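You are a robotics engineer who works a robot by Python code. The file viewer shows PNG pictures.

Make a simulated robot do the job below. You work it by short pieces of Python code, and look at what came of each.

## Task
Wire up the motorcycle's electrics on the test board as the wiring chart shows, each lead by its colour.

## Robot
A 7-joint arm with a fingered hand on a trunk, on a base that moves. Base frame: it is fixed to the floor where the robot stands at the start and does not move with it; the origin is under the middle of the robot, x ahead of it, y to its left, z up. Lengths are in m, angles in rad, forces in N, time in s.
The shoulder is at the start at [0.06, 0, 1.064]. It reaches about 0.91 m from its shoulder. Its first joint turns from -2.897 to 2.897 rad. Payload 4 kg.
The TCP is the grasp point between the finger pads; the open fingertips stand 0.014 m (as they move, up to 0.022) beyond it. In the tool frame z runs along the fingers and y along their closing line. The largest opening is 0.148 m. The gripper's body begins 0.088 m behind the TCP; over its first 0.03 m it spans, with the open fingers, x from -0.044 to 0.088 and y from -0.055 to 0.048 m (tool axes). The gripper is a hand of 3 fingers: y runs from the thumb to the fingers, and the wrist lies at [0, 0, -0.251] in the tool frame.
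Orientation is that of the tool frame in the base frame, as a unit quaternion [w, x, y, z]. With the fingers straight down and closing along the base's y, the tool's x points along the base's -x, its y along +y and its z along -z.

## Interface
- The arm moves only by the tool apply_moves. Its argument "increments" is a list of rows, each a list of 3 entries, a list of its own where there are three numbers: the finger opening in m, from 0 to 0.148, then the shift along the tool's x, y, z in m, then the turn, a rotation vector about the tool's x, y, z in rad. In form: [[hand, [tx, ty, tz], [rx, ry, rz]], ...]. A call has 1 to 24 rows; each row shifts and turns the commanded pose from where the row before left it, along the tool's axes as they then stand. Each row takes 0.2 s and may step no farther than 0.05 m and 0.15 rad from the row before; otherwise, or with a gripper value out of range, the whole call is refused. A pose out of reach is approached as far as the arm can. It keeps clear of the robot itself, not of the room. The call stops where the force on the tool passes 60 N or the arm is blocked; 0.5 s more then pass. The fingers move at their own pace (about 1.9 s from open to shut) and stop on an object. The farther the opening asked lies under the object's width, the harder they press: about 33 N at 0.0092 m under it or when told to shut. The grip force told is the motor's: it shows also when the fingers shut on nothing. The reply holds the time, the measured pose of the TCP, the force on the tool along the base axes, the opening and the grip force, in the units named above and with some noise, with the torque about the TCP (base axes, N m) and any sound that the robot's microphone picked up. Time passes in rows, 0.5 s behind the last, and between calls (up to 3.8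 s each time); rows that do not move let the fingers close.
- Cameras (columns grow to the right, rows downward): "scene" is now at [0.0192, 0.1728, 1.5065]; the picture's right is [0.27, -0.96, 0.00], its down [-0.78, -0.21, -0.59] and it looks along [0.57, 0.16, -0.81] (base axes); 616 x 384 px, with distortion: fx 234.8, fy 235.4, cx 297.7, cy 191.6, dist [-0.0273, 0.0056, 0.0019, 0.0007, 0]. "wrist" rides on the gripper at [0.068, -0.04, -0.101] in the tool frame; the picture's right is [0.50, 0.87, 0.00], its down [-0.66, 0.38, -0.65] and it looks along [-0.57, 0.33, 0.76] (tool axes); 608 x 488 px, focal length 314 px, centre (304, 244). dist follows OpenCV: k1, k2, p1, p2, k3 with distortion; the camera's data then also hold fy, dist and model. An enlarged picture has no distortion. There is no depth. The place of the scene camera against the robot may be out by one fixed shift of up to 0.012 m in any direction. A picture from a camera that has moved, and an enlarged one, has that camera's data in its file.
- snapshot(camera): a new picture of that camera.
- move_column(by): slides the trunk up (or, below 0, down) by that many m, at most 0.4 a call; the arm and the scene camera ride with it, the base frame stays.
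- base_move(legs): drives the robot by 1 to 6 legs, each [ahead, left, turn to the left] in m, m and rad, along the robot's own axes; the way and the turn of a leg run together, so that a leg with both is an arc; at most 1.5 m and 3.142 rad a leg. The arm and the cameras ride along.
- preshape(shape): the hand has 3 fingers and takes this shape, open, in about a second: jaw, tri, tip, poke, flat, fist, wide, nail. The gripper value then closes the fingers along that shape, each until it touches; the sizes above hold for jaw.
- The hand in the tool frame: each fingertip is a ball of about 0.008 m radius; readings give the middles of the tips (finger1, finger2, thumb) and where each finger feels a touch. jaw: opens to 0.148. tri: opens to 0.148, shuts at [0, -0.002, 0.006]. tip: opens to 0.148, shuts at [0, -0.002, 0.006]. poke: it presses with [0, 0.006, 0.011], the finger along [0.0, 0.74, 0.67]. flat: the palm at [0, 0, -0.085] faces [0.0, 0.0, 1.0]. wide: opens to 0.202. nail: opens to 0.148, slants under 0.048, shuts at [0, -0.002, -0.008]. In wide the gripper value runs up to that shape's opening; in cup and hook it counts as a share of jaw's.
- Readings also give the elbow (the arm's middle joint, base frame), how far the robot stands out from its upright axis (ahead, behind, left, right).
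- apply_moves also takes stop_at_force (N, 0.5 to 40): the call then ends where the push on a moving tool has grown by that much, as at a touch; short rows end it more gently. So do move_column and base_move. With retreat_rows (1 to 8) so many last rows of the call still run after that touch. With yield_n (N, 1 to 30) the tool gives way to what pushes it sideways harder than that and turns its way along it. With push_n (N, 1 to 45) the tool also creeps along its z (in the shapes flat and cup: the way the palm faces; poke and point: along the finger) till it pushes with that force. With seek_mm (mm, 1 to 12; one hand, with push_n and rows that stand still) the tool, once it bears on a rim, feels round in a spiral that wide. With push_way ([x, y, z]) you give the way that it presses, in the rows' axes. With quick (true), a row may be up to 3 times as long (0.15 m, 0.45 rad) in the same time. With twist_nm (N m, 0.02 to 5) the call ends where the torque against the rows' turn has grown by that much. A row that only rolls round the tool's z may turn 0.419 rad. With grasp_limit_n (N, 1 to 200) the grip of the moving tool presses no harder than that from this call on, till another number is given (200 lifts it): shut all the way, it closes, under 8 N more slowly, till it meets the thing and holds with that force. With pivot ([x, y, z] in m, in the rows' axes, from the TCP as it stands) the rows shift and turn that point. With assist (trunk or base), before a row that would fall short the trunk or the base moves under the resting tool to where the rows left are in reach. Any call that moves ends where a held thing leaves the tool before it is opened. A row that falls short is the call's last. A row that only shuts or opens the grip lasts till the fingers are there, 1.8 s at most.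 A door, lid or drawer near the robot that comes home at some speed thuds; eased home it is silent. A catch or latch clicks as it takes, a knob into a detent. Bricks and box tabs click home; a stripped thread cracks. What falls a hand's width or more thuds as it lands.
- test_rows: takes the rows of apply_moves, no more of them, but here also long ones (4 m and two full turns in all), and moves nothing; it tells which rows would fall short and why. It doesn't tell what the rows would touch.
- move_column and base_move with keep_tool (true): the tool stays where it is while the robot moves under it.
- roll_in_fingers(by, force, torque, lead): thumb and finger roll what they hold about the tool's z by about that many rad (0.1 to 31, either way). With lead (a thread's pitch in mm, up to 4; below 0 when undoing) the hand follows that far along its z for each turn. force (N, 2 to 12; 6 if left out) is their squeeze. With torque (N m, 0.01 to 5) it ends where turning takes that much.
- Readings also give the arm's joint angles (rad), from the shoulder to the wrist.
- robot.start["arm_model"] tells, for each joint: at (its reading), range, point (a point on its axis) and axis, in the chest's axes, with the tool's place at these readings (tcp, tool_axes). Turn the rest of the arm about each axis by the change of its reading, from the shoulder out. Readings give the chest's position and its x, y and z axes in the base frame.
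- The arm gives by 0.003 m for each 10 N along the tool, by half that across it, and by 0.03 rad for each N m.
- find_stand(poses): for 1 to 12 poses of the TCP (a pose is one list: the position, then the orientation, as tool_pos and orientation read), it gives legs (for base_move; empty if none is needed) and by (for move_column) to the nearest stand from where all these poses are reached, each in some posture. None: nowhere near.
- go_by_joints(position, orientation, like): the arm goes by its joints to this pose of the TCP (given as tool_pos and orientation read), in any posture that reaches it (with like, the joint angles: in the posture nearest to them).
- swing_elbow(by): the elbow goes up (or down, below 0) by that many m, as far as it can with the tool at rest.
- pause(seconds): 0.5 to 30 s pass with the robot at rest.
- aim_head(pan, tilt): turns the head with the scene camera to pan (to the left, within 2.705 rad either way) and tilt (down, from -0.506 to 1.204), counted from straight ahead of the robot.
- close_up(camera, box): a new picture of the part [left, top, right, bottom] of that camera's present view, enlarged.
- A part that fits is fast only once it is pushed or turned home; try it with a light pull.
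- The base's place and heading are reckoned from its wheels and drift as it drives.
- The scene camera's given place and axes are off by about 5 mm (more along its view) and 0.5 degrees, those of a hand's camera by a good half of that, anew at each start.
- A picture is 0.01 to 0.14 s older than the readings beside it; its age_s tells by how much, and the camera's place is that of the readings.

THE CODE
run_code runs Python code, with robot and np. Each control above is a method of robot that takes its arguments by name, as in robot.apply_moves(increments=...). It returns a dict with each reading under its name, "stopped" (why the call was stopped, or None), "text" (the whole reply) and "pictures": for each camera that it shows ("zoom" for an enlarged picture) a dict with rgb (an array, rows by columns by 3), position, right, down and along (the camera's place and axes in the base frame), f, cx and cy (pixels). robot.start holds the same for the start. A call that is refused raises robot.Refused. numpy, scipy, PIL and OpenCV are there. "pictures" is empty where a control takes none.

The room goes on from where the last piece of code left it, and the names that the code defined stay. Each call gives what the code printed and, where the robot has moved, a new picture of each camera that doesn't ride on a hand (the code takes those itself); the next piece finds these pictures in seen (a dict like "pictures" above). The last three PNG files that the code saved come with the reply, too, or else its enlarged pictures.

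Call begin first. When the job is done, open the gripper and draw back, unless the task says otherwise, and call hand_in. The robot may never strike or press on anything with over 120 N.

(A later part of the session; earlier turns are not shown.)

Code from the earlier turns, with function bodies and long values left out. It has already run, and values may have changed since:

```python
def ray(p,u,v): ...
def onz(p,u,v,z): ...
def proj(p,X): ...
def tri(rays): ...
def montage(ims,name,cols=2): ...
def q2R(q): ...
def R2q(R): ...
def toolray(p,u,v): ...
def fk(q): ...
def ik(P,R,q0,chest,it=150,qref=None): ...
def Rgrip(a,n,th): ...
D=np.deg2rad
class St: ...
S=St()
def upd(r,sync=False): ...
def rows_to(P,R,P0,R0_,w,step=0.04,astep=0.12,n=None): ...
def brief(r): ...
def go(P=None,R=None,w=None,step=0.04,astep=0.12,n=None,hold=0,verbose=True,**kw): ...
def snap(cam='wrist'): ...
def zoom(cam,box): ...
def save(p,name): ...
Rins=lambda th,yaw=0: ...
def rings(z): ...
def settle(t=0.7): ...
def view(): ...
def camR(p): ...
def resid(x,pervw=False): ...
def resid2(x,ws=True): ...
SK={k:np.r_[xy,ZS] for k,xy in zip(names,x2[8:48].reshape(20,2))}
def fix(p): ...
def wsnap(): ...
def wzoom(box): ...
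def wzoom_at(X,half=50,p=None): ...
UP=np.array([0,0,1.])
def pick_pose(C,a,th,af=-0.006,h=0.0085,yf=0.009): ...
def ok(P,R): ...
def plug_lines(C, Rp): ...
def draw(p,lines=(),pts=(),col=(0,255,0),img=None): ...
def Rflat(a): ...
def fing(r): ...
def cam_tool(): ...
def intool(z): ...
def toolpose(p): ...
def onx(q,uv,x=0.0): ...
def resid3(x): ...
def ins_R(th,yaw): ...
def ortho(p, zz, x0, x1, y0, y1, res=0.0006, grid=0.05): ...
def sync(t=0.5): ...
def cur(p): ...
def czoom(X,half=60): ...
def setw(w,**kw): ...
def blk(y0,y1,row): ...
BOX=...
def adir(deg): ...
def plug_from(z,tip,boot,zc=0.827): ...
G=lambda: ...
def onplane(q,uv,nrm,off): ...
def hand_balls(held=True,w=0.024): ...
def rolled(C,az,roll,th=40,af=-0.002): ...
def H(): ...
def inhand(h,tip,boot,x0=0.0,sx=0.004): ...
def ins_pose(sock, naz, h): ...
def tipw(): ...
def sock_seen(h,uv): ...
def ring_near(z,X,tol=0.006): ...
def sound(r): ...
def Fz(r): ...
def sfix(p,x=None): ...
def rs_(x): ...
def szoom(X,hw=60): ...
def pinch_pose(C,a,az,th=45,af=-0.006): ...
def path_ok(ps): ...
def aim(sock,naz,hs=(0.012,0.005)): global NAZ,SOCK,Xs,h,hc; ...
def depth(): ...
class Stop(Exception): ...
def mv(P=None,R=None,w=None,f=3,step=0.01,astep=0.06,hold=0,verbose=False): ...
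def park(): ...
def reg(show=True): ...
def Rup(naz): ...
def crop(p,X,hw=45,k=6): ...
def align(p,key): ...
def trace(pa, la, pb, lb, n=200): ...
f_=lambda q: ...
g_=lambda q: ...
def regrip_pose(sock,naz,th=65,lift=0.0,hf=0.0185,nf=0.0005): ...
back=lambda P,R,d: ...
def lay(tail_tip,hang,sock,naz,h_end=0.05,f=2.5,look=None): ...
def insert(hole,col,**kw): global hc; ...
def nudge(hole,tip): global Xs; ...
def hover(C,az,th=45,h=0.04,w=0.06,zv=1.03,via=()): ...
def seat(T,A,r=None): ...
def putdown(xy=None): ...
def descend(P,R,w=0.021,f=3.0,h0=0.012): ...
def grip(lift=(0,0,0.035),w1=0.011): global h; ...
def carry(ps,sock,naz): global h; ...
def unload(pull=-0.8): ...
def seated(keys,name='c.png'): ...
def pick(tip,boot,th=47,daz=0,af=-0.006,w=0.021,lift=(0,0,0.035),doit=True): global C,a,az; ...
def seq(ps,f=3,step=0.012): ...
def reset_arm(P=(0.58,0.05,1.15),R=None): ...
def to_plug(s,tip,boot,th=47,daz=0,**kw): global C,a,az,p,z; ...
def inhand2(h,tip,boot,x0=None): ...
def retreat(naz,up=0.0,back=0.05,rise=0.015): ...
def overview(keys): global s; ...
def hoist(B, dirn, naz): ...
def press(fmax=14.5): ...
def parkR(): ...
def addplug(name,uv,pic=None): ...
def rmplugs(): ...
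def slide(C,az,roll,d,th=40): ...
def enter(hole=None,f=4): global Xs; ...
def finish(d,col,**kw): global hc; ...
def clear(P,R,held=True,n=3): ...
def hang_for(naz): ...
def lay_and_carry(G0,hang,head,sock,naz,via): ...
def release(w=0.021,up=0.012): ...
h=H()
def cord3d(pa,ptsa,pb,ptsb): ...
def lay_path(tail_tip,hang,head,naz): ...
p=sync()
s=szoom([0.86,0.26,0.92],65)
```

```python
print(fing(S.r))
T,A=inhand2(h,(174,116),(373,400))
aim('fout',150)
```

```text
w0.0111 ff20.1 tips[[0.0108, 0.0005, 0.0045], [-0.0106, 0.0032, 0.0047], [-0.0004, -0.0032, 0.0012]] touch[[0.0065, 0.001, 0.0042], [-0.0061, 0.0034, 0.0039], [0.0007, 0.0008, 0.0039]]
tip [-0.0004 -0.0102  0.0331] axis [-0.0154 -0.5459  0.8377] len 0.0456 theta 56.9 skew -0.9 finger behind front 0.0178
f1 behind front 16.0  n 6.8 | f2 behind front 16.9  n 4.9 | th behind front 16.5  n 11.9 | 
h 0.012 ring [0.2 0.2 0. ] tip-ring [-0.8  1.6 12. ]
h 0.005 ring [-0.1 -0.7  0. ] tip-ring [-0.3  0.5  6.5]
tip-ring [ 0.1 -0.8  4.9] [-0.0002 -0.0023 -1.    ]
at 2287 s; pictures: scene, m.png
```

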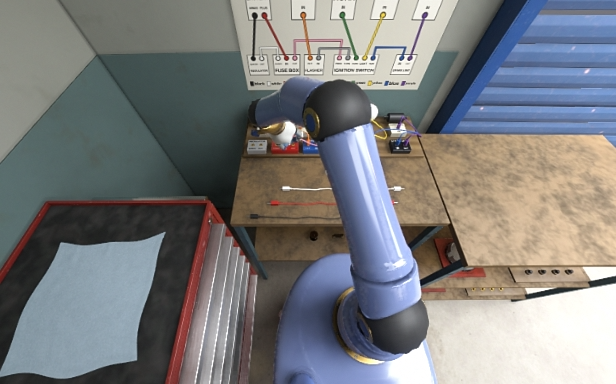

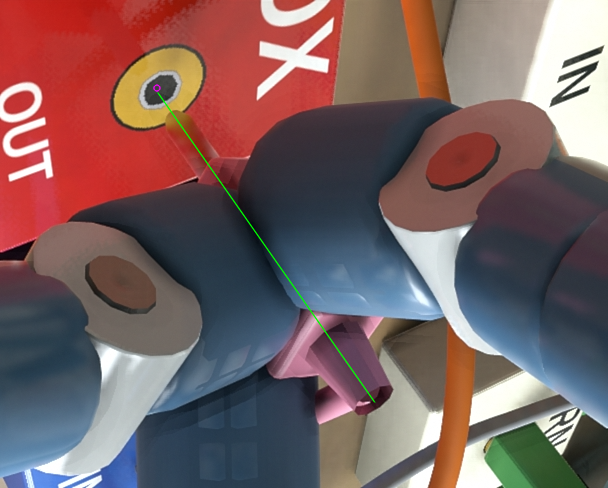

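```python
try:
    finish(enter((159,89)),'pink')
except Stop as e:
    print('STOP',e)
```

```text
shift [ 0.3  0.4 -5. ]
enter depth 2.9 [-1.02, 0.46, 3.15] []
5.4:2.8 5.8:2.4 7.1:5.0 7.6:6.6 8.5:8.1 9.6:10.4 12.0:7.9 14.2:8.0(heard: snap) 14.6:10.7 [-2.79, 0.03, 10.7]
pull: depth 12.3 [-0.46, -0.03, -1.18] []
open 0.0208 [0.34, -0.13, 3.67] [None, None, [-0.0043, -0.0179, 0.015]] []
[]
at 2310 s; pictures: scene, m.png
```

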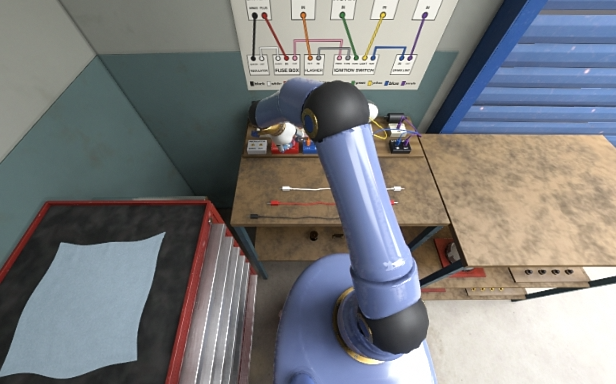

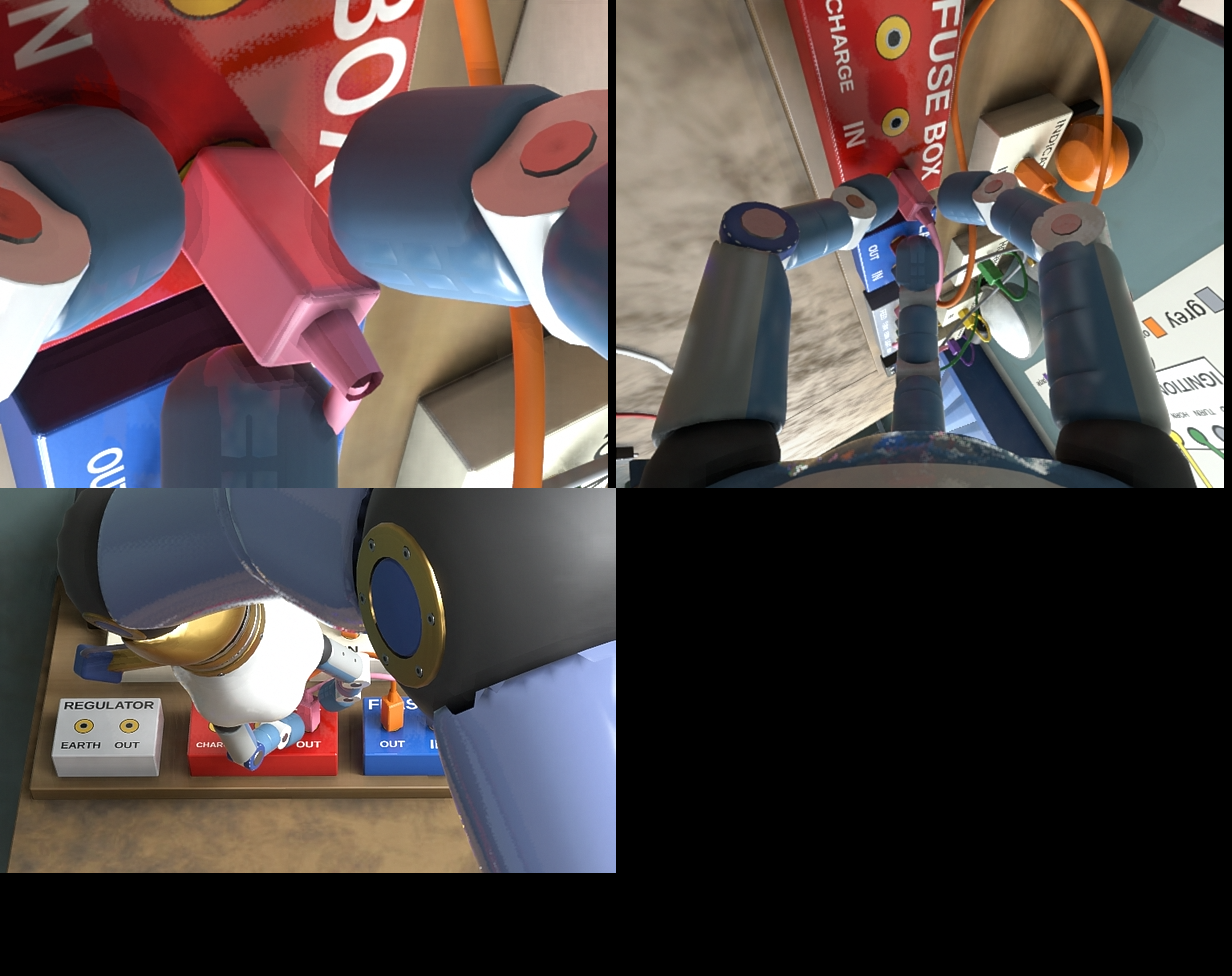

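```python
try:
    retreat(153,rise=0.008); mv([0.66,0.25,1.12],Rins(75,10),step=0.03,astep=0.1,f=3); overview(['fout','feed','flout','turn'])
except Stop as e: print('STOP',e)
```

```text
[0.564, 0.257, -0.342, 1.529, 0.426, 1.482, -1.911]
at 2341 s; pictures: scene, c.png, s.png
```

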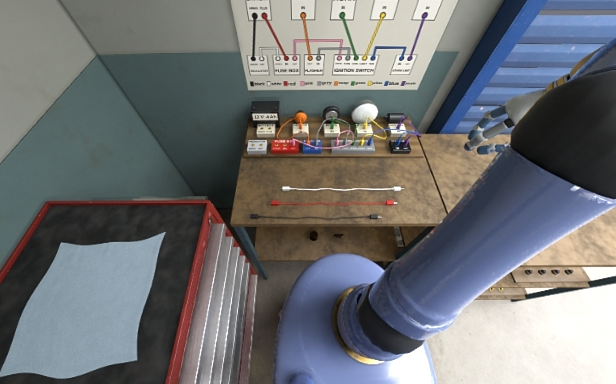

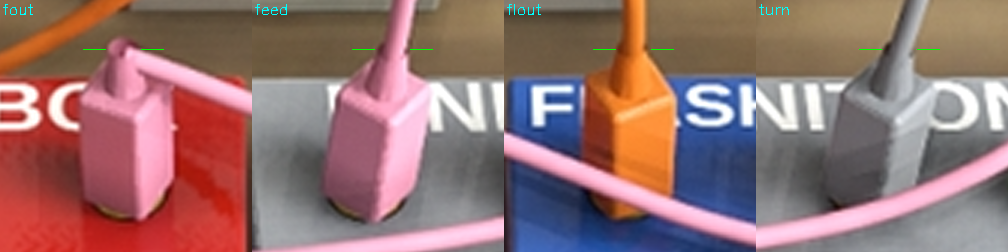

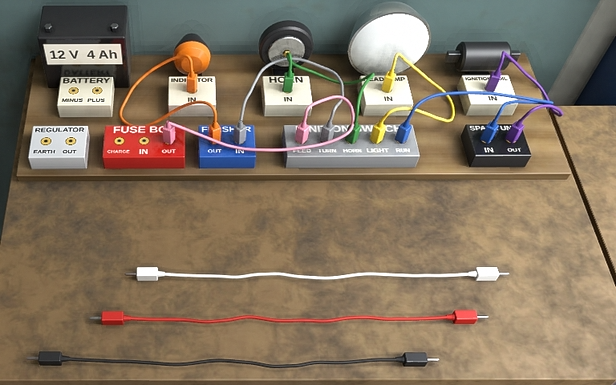

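```python
try:
    mv([0.60,-0.02,1.08],Rgrip(adir(-90),UP,D(10)),step=0.03,astep=0.1,f=4)
    rmplugs(); addplug('blackR',(415,358)); addplug('whiteR',(487,273))
    to_plug(s,(489,317),(448,317),th=47)
except Stop as e: print('STOP',e)
```

```text
blackR [0.5555 0.0697 0.828 ]
whiteR [ 0.6633 -0.03    0.828 ]
plug [0.6062 0.0055 0.827 ] az -89.8 len 0.0447
clear [('t_blackR', 'f10', 34.0), ('t_whiteR', 'f20', 42.1), ('board', 'f21', 149.9)] [('t_blackR', 'f11', 4.4), ('t_whiteR', 'f20', 37.8), ('board', 'f21', 146.4)]
[-0.07, 0.517, 0.049, 2.246, -1.159, 0.948, -0.469]
at 2355 s; pictures: scene, m.png
```

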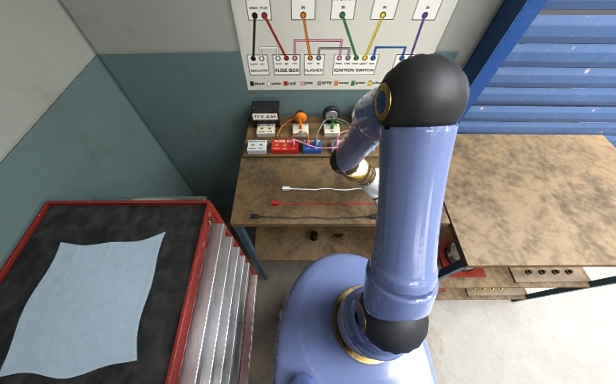

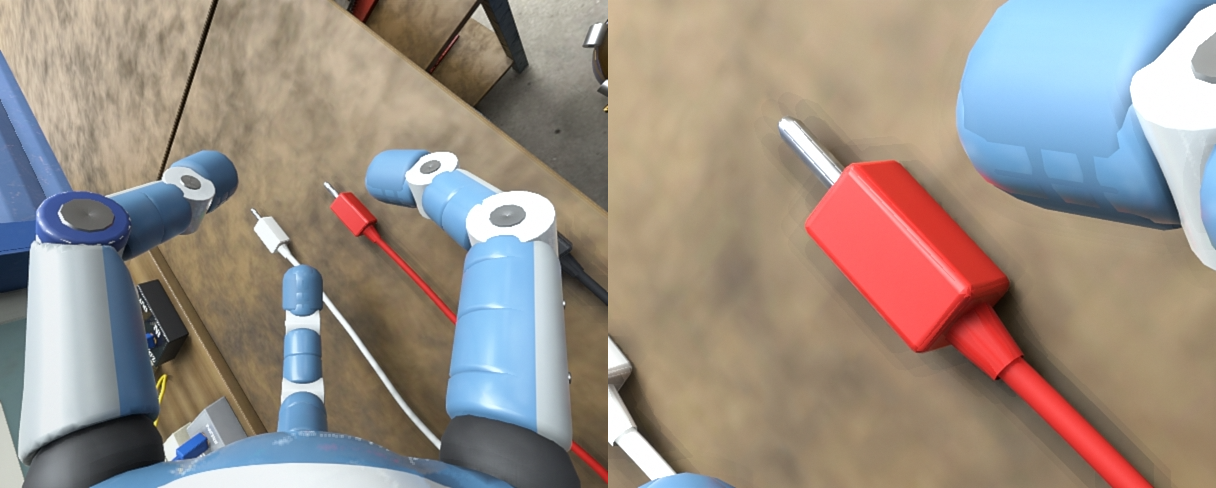

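```python
pick((785-608,122),(1009-608,368),af=-0.0065,daz=-5)
```

```text
plug [0.6076 0.0062 0.827 ] az -89.7 len 0.0450
[('t_blackR', 'f11', 5.1), ('t_whiteR', 'f20', 36.6), ('board', 'f21', 141.4)]
P[0.6057, 0.0117, 0.8388] F[0.0, -1.4, 1.0] M[-0.02, -0.02, 0.05] w0.0210 ff0.1 stopped in row 7: the force on the tool changed by as much as was asked; the commanded pose now lies on the row's line, as far along as the tool got err [-1.7  0.8  3.6] [ 0.003 -0.003  0.005]
down [-1.4  0.2 -1.2] [-0.23, -0.64, 1.93] [[0.0153, 0.0136, 0.0126], [-0.0149, 0.0141, 0.013], None]
w0.0135 ff8.0 tips[[0.012, 0.0031, 0.0036], [-0.0123, 0.0047, 0.0036], [0.0001, -0.0079, 0.0027]] touch[[0.0052, 0.004, 0.0037], [-0.0068, 0.0028, 0.0043], [-0.0001, -0.0036, 0.007]]
w0.0129 ff19.7 tips[[0.0096, 0.0035, 0.0039], [-0.0112, 0.0026, 0.0045], [-0.0001, -0.0033, 0.0014]] touch[[0.0049, 0.0029, 0.0044], [-0.0073, 0.0033, 0.0034], [-0.0011, -0.0008, 0.0055]]
at 2369 s; pictures: scene, m.png
```

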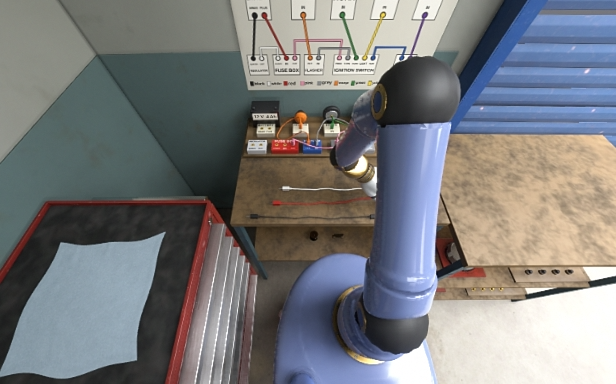

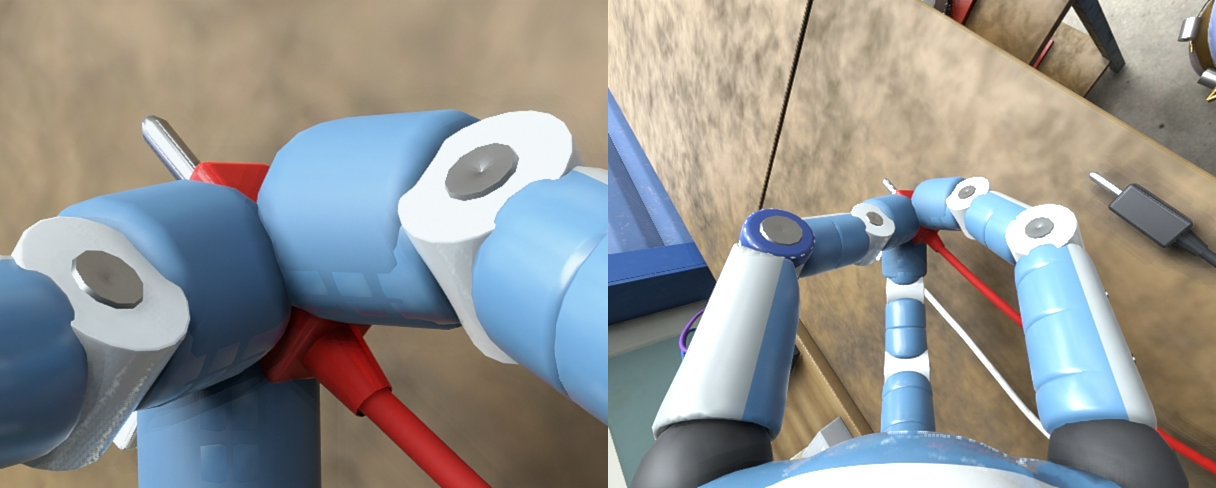

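```python
rmplugs()
T,A=inhand2(h,(149,122),(374,402))
for n_ in (140,150,160,170,180,200): print(n_,clear(*ins_pose(SK['plus'],n_,-0.014),n=3),clear(*ins_pose(SK['plus'],n_,-0.014),0.021,n=3))
try:
    seq(hoist([0.604,0.393],[0,-1,0],262))
    seq([ins_pose([0.63,0.32,1.19],215,0),ins_pose([0.66,0.27,1.19],168,0)],step=0.02)
except Stop as e: print('STOP',e)
robot.pause(seconds=2); p=sync(); s=szoom(tipw()+[0,0,-0.22],80); print(S.r['joint angles'],S.r['elbow'])
save(s,'m.png')
```

```text
tip [-0.0016 -0.0129  0.0311] axis [-0.0344 -0.6112  0.7907] len 0.0456 theta 52.3 skew -2.0 finger behind front 0.0176
f1 behind front 17.9  n 3.7 | f2 behind front 16.2  n 4.9 | th behind front 15.4  n 11.0 | 
140 [('battery', 'f11', -2.3), ('batb', 'th0', 7.5), ('reg', 'th1', 12.2)] [('batb', 'th0', -5.5), ('battery', 'f11', -5.3), ('reg', 'th1', 11.0)]
150 [('battery', 'f11', 4.9), ('batb', 'th0', 7.5), ('reg', 'th1', 9.5)] [('batb', 'th0', -5.5), ('battery', 'f10', 0.5), ('reg', 'th1', 8.4)]
160 [('batb', 'th0', 7.5), ('reg', 'th1', 9.2), ('battery', 'f10', 10.6)] [('batb', 'th0', -5.5), ('battery', 'f10', 5.4), ('reg', 'th1', 7.4)]
170 [('batb', 'th0', 7.5), ('reg', 'th1', 9.1), ('battery', 'f10', 15.1)] [('batb', 'th0', -5.5), ('reg', 'th1', 6.9), ('battery', 'f10', 10.6)]
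180 [('batb', 'th0', 7.5), ('reg', 'th1', 10.1), ('fuse', 'th1', 16.5)] [('batb', 'th0', -5.5), ('reg', 'th1', 7.7), ('battery', 'f10', 14.1)]
200 [('batb', 'th0', 7.5), ('fuse', 'th1', 9.1), ('battery', 'f20', 12.9)] [('batb', 'th0', -5.5), ('fuse', 'th1', 6.9), ('battery', 'f20', 8.0)]
[0.579, -0.358, 0.819, 1.817, -0.051, 0.981, 0.576] [0.1884, 0.2243, 1.386]
at 2405 s; pictures: scene, m.png
```

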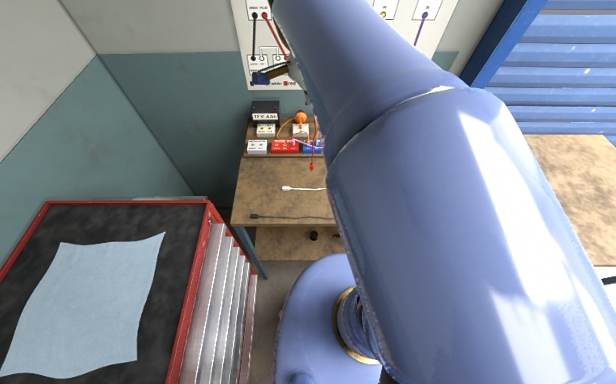

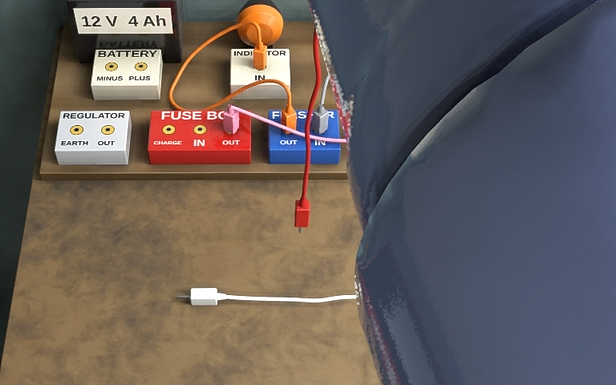

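```python
Xh=onz(s,300,233,tipw()[2]-0.306); hang=Xh-tipw(); print(hang)
ps=lay_path([0.69,0.255],hang,55,168); print([ (P+R@T).round(3) for P,R in ps])
lay_and_carry([0.69,0.255],hang,55,'plus',168,[-0.05,-0.005])
```

```text
[ 0.0281  0.0023 -0.306 ]
[array([0.662, 0.253, 1.167]), array([0.662, 0.253, 1.131]), array([0.676, 0.273, 1.121]), array([0.693, 0.298, 1.102]), array([0.716, 0.331, 1.057]), array([0.745, 0.371, 0.992])]
clear [('batb', 'th0', 7.5), ('reg', 'th1', 9.2), ('battery', 'f10', 14.2)]
[2.229, -1.126, 2.274, 1.038, 0.44, 0.689, 0.644]
at 2433 s; pictures: scene, m.png
```

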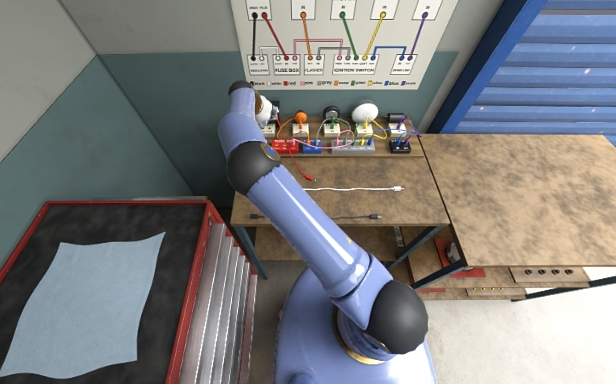

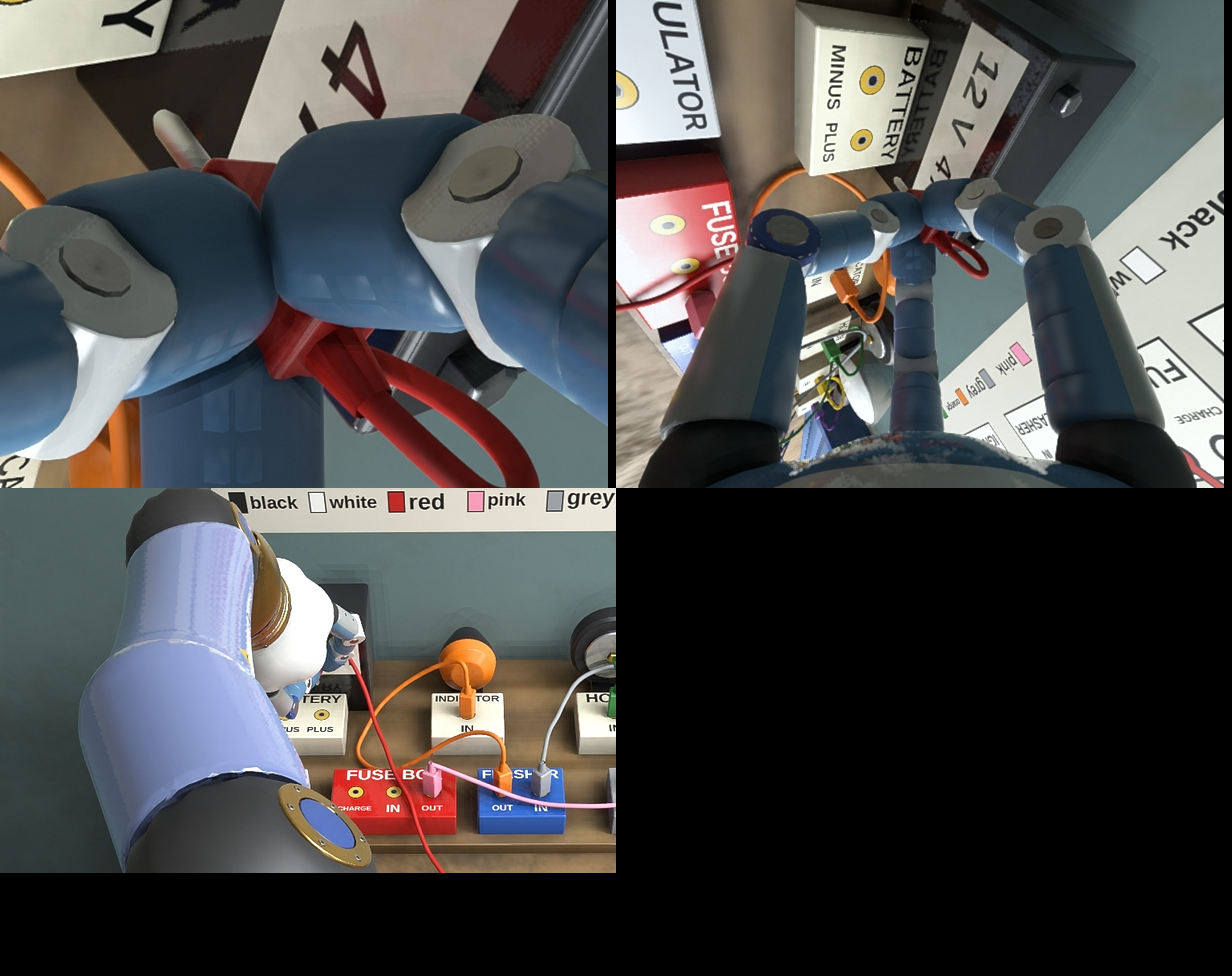

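```python
T,A=inhand2(h,(162,116),(375,405))
aim('plus',168)
```

```text
tip [-0.0004 -0.0118  0.0318] axis [-0.0025 -0.594   0.8044] len 0.0456 theta 53.6 skew -0.1 finger behind front 0.0175
f1 behind front 17.8  n 4.9 | f2 behind front 17.5  n 4.3 | th behind front 13.2  n 14.0 | 
h 0.012 ring [ 0.9 -1.5  0. ] tip-ring [ 0.4  1.3 13.7]
h 0.005 ring None tip-ring [-1.5 -1.2  3.4]
tip-ring [ 1.7 -0.   6. ] [ 0.0073  0.0029 -1.    ]
at 2438 s; pictures: scene, m.png
```

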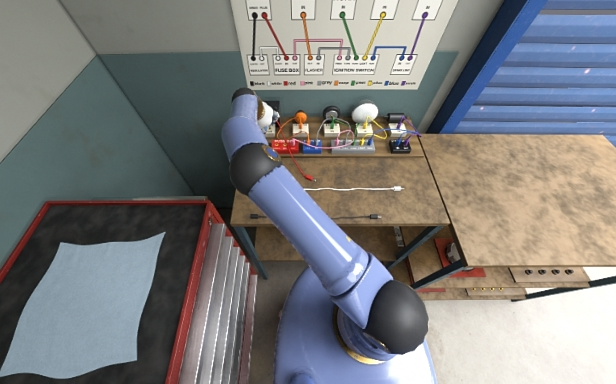

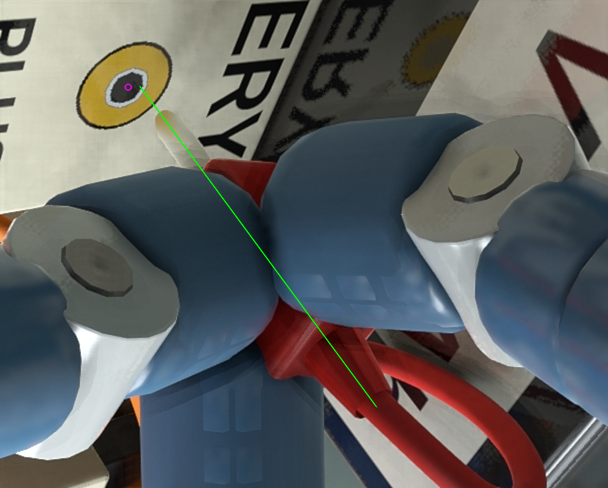

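```python
try:
    finish(enter((126,87)),'red')
except Stop as e:
    print('STOP',e)
```

```text
shift [-2.4  0.6 -5.4]
P[0.9235, 0.4329, 0.8826] F[0.5, -0.7, 1.4] M[0.0, 0.03, -0.02] w0.0113 ff20.0 stopped in row 9: the force on the tool changed by as much as was asked; the commanded pose now lies on the row's line, as far along as the tool got err [0.3 1.2 1.6] [0.001 0.003 0.004]
enter depth 4.4 [-0.35, -0.62, 1.47] []
4.5:2.9 6.3:2.6 7.3:3.8 8.2:4.7 8.6:6.0 9.0:8.0 9.5:9.3 13.3:10.4 15.7:8.1(heard: snap) 15.9:8.9 16.1:9.4 16.7:13.5 [0.88, -0.79, 13.53]
pull: depth 14.1 [-0.17, -0.9, -1.06] []
open 0.0203 [-0.15, 0.26, 0.46] None []
[]
at 2469 s; pictures: scene, m.png
```

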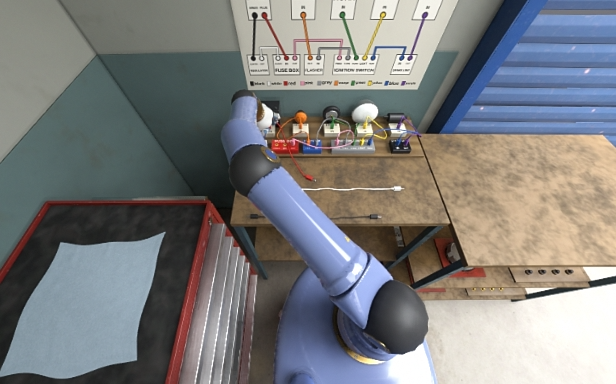

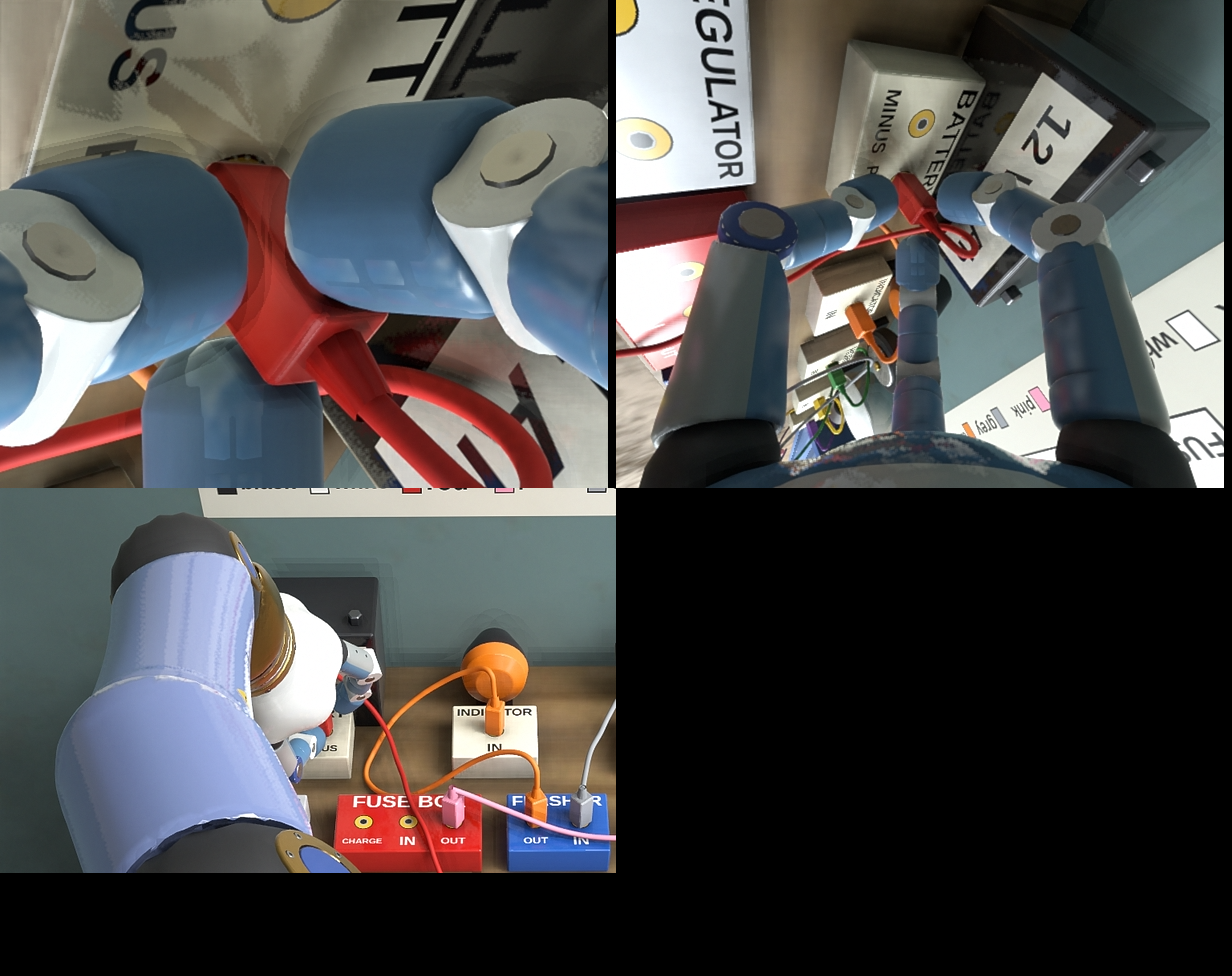

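```python
try:
    retreat(168,back=0.04,rise=0.02)
    p=sync()
    mv([0.68,0.30,1.15],Rins(75,10),step=0.03,astep=0.1,f=3); mv([0.64,0.12,1.15],Rins(75,10),step=0.03,astep=0.1,f=3); reset_arm((0.56,-0.12,1.14),Rins(70,55))
    s=szoom([0.80,0.33,0.86],55); montage([p['rgb'],s['rgb']],'m.png')
except Stop as e: print('STOP',e)
```

```text
None [0.84, 0.201, -0.112, 1.51, 0.351, 1.552, -1.927]
at 2500 s; pictures: scene, m.png
```

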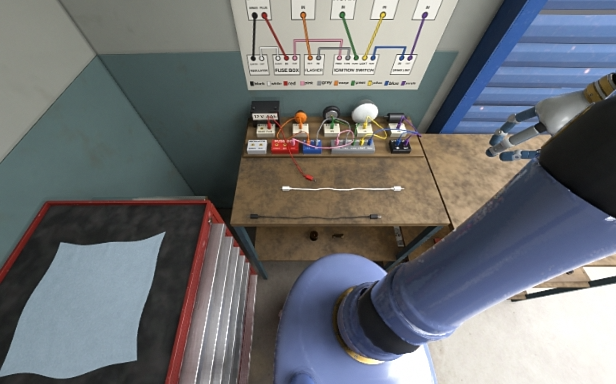

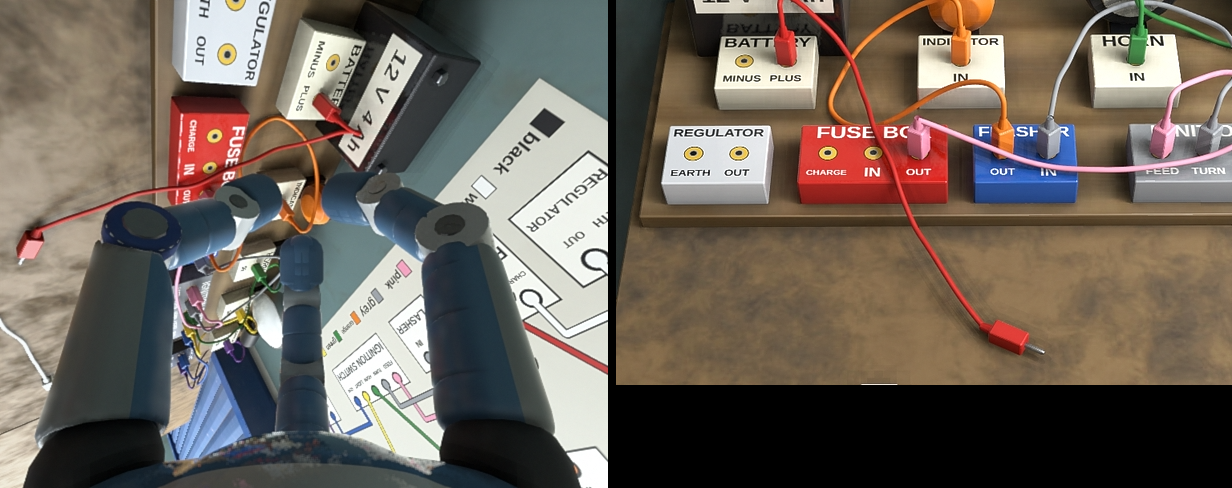

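```python
try:
    mv([0.62,0.12,1.10],Rgrip(adir(-110),UP,D(10)),step=0.03,astep=0.1,f=4)
    rmplugs(); BOX['t_whiteL']=(np.array([0.655,0.344,0.8]),np.array([0.667,0.368,0.833]))
    to_plug(s,(1044-616,352),(979-616,325),th=46,w=0.05)
except Stop as e: print('STOP',e)
```

```text
plug [0.708  0.2755 0.827 ] az -117.3 len 0.0463
clear [('t_whiteL', 'f10', 40.1), ('fl', 'f21', 44.4), ('fuse', 'f21', 46.1)] [('t_whiteL', 'f11', 19.4), ('board', 'f21', 29.0), ('fuse', 'f22', 35.0)]
[-0.471, 1.079, 0.024, 1.03, -0.44, 1.73, -0.504]
at 2526 s; pictures: scene, m.png
```

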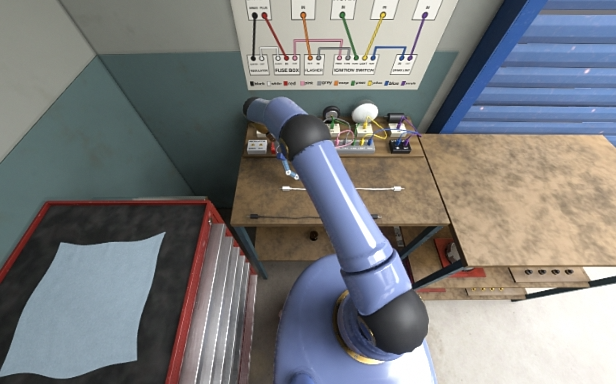

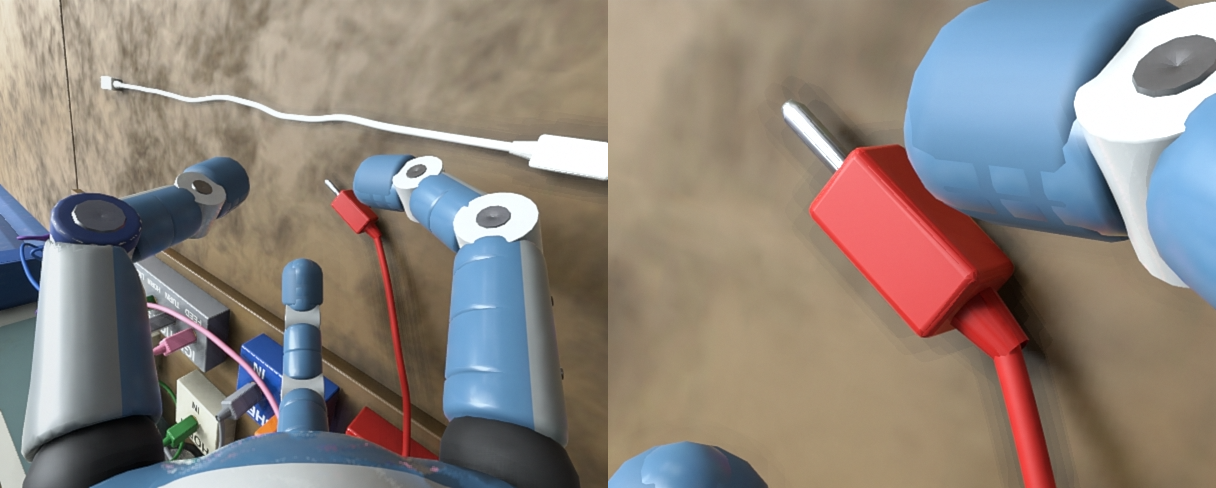

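```python
pick((789-608,107),(1012-608,347),th=46,af=-0.0065,lift=(-0.003,-0.003,0.035))
```

```text
plug [0.7075 0.2751 0.827 ] az -117.6 len 0.0443
[('t_whiteL', 'f11', 19.5), ('board', 'f21', 29.3), ('fuse', 'f22', 35.3)]
P[0.7099, 0.2789, 0.8396] F[-0.7, -0.2, 1.1] M[-0.01, 0.04, 0.04] w0.0216 ff0.0 stopped in row 5: the force on the tool changed by as much as was asked; the commanded pose now lies on the row's line, as far along as the tool got err [ 0.3 -0.2  4.5] [-0.002  0.001 -0.004]
down [ 0.4 -0.5 -0.8] [-0.26, -0.13, 1.31] [None, [-0.0121, 0.0124, 0.0146], None]
w0.0112 ff0.0 tips[[0.0127, 0.0066, 0.0071], [-0.0135, 0.0068, 0.006], [-0.0006, -0.0128, 0.0055]] touch[[0.0063, 0.0077, 0.0065], [-0.0058, 0.0071, 0.0072], None]
w0.0104 ff8.1 tips[[0.0109, 0.0029, 0.0051], [-0.0124, 0.0034, 0.005], [0.0003, -0.0075, 0.003]] touch[[0.0066, 0.0029, 0.0048], [-0.0059, 0.0029, 0.0046], [0.0003, -0.0024, 0.007]]
w0.0095 ff20.3 tips[[0.0108, 0.0029, 0.0049], [-0.0114, 0.0031, 0.0044], [0.0007, -0.0045, 0.0015]] touch[[0.0064, 0.0034, 0.0047], [-0.0056, 0.0029, 0.0061], [-0.0013, 0.0001, 0.0053]]
at 2541 s; pictures: scene, m.png
```

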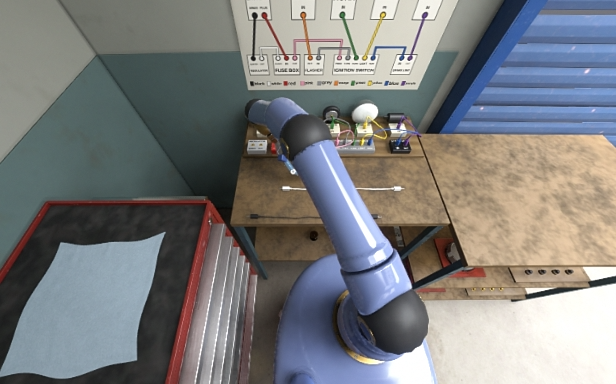

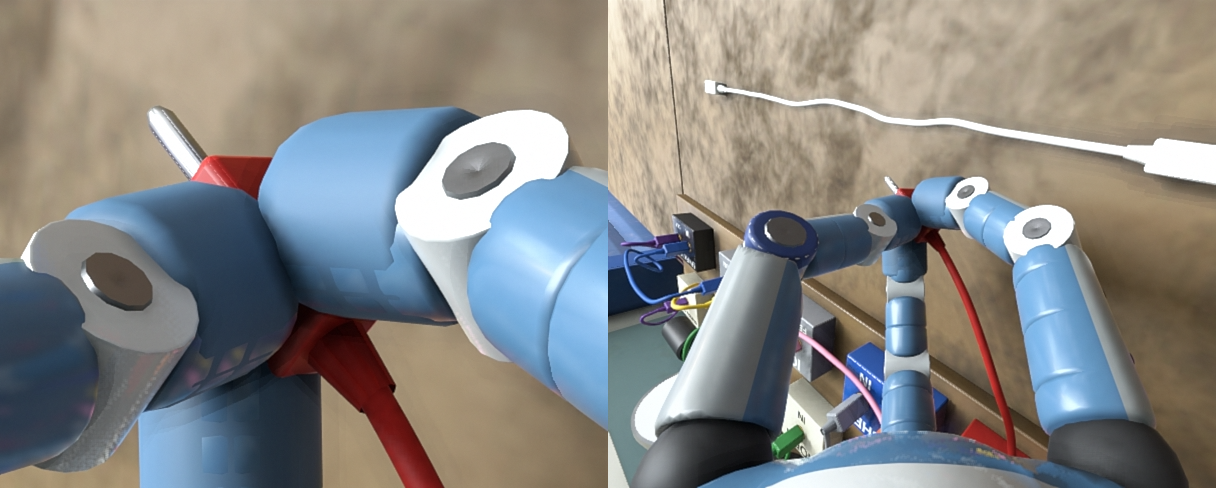

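```python
rmplugs()
T,A=inhand2(h,(156,112),(378,398))
for n_ in (130,138,146): print(n_,clear(*ins_pose(SK['fin'],n_,-0.014),n=3),clear(*ins_pose(SK['fin'],n_,-0.014),0.021,n=3))
try:
    seq([(S.P+[-0.005,-0.01,0.04],S.R),ins_pose([0.70,0.26,0.96],230,0),ins_pose([0.78,0.24,1.02],190,0),ins_pose([0.87,0.24,1.01],150,0),ins_pose([0.86,0.31,0.99],140,0),ins_pose([0.845,0.365,0.95],138,0)])
except Stop as e: print('STOP',e)
p=sync(); s=szoom([0.88,0.35,0.90],55); montage([p['rgb'],s['rgb']],'m.png'); print(S.r['joint angles'])
```

```text
tip [-0.0004 -0.0126  0.0319] axis [-0.0073 -0.6187  0.7856] len 0.0456 theta 51.8 skew -0.4 finger behind front 0.0180
f1 behind front 16.9  n 4.9 | f2 behind front 17.2  n 5.2 | th behind front 14.9  n 12.9 | 
130 [('fuse', 'th0', 7.8), ('plug_fout', 'f20', 12.8), ('reg', 'th1', 22.3)] [('fuse', 'th0', -5.3), ('plug_fout', 'f20', 7.6), ('board', 'th0', 15.6)]
138 [('fuse', 'th0', 7.8), ('plug_fout', 'f20', 10.5), ('board', 'th0', 28.6)] [('fuse', 'th0', -5.3), ('plug_fout', 'f20', 5.3), ('board', 'th0', 15.6)]
146 [('fuse', 'th0', 7.8), ('plug_fout', 'f20', 8.2), ('board', 'th0', 28.6)] [('fuse', 'th0', -5.3), ('plug_fout', 'f20', 2.8), ('board', 'th0', 15.6)]
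[-0.777, 0.792, -0.319, 1.22, -0.492, 1.028, 1.552]
at 2566 s; pictures: scene, m.png
```

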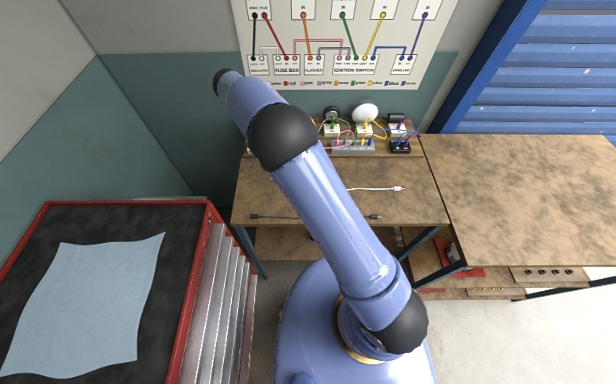

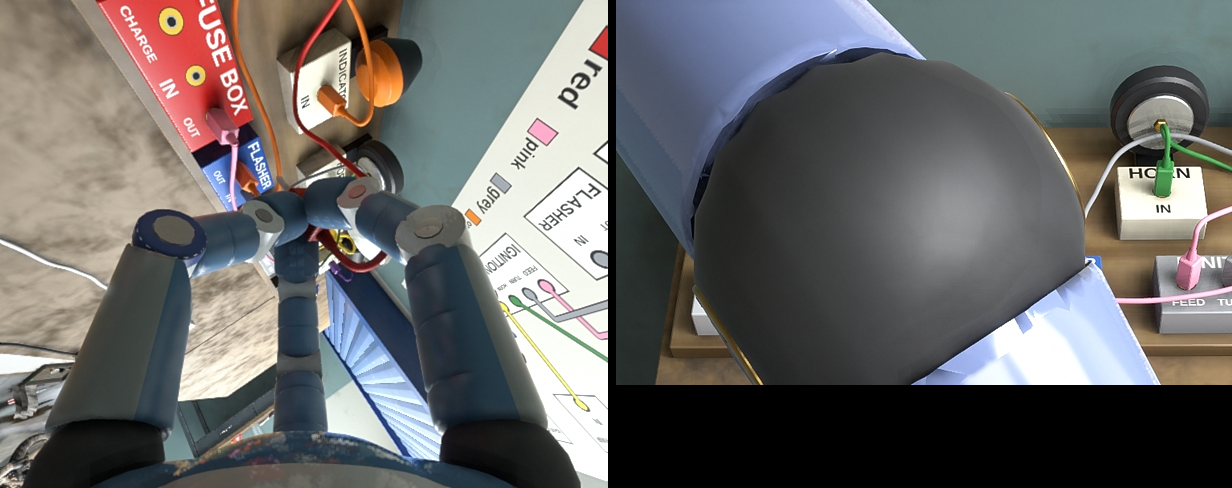

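```python
carry([ins_pose([0.838,0.368,0.92],138,0)],'fin',138)
```

```text
clear [('fuse', 'th0', 7.8), ('plug_fout', 'f20', 10.5), ('board', 'th0', 28.6)]
[-0.784, 0.859, -0.311, 1.3, -0.536, 0.906, 1.667]
at 2570 s; pictures: scene, m.png
```

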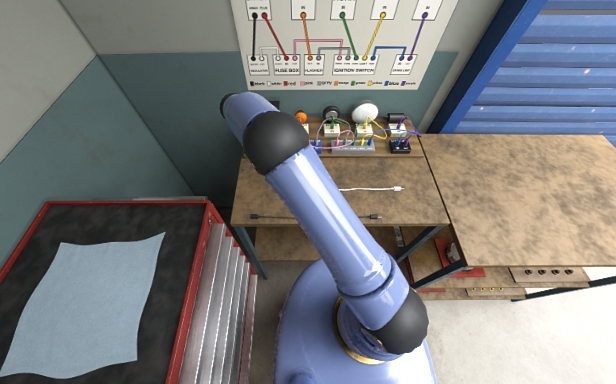

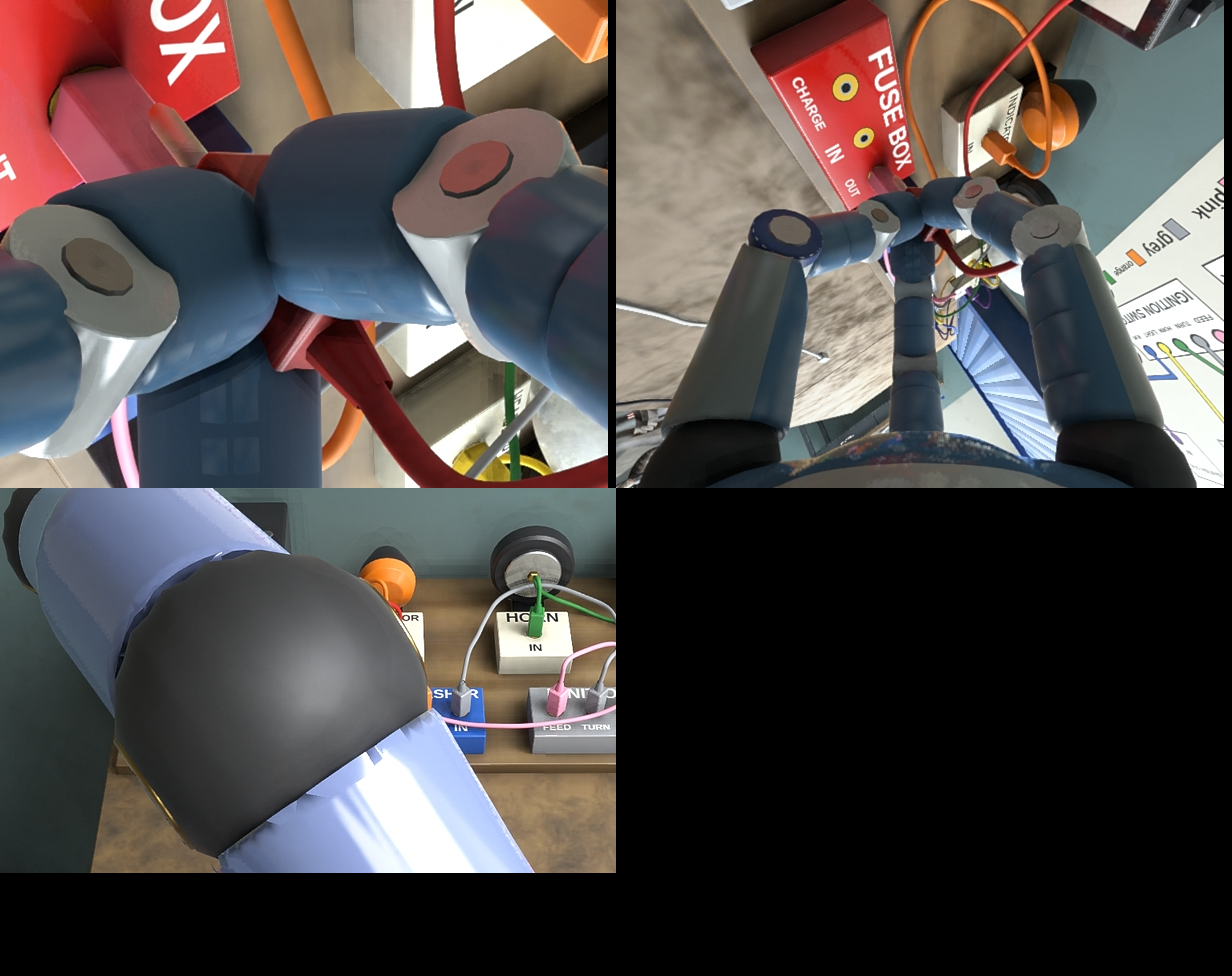

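```python
T,A=inhand2(h,(157,107),(376,394))
aim('fin',138)
```

```text
tip [-0.0002 -0.0126  0.0328] axis [ 0.0028 -0.6192  0.7852] len 0.0456 theta 51.7 skew 0.2 finger behind front 0.0187
f1 behind front 18.5  n 6.1 | f2 behind front 18.6  n 6.4 | th behind front 13.1  n 14.9 | 
h 0.012 ring [-0.7 -0.2  0. ] tip-ring [-0.6 -0.6 12.1]
h 0.005 ring [ 0.  -1.7  0. ] tip-ring [0.8 0.5 6.1]
tip-ring [0.3 0.  4.7] [ 0.0028 -0.0027 -1.    ]
at 2574 s; pictures: scene, m.png
```

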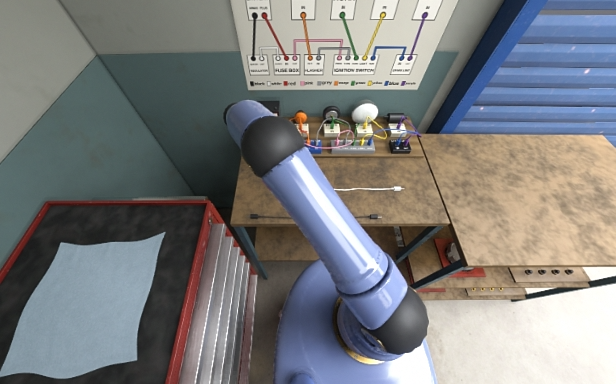

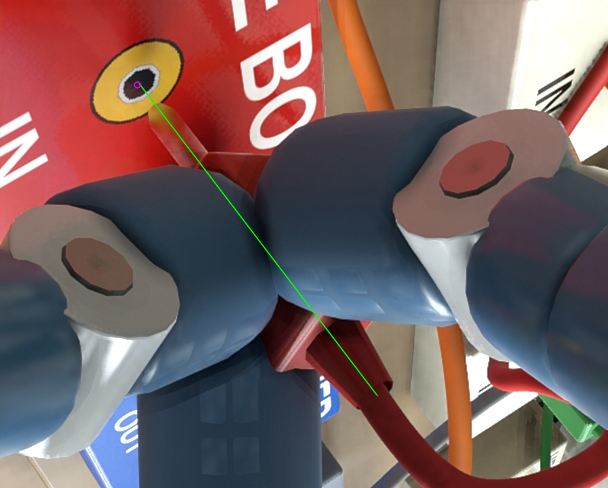

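```python
try:
    finish(enter((139,83)),'red')
except Stop as e:
    print('STOP',e)
```

```text
shift [ 0.1 -0.2 -4.9]
P[0.8348, 0.3722, 0.8821] F[0.3, 0.9, 1.7] M[0.03, -0.01, 0.0] w0.0104 ff19.7 stopped in row 9: the force on the tool changed by as much as was asked; the commanded pose now lies on the row's line, as far along as the tool got err [-0.7  1.6  0.9] [-0.004  0.005 -0.005]
enter depth 5.1 [-0.05, 0.28, 1.35] []
5.3:2.7 7.1:2.9 7.4:4.6 8.0:7.2 8.9:9.1 9.7:10.1 11.1:11.3 12.7:8.5 13.8:9.8(heard: snap) 14.2:12.5 [-0.01, -0.78, 12.49]
pull: depth 13.4 [-0.15, -0.26, -1.29] []
open 0.0198 [1.29, -0.96, 5.06] [None, None, [0.0005, -0.018, 0.014]] []
[]
at 2599 s; pictures: scene, m.png
```

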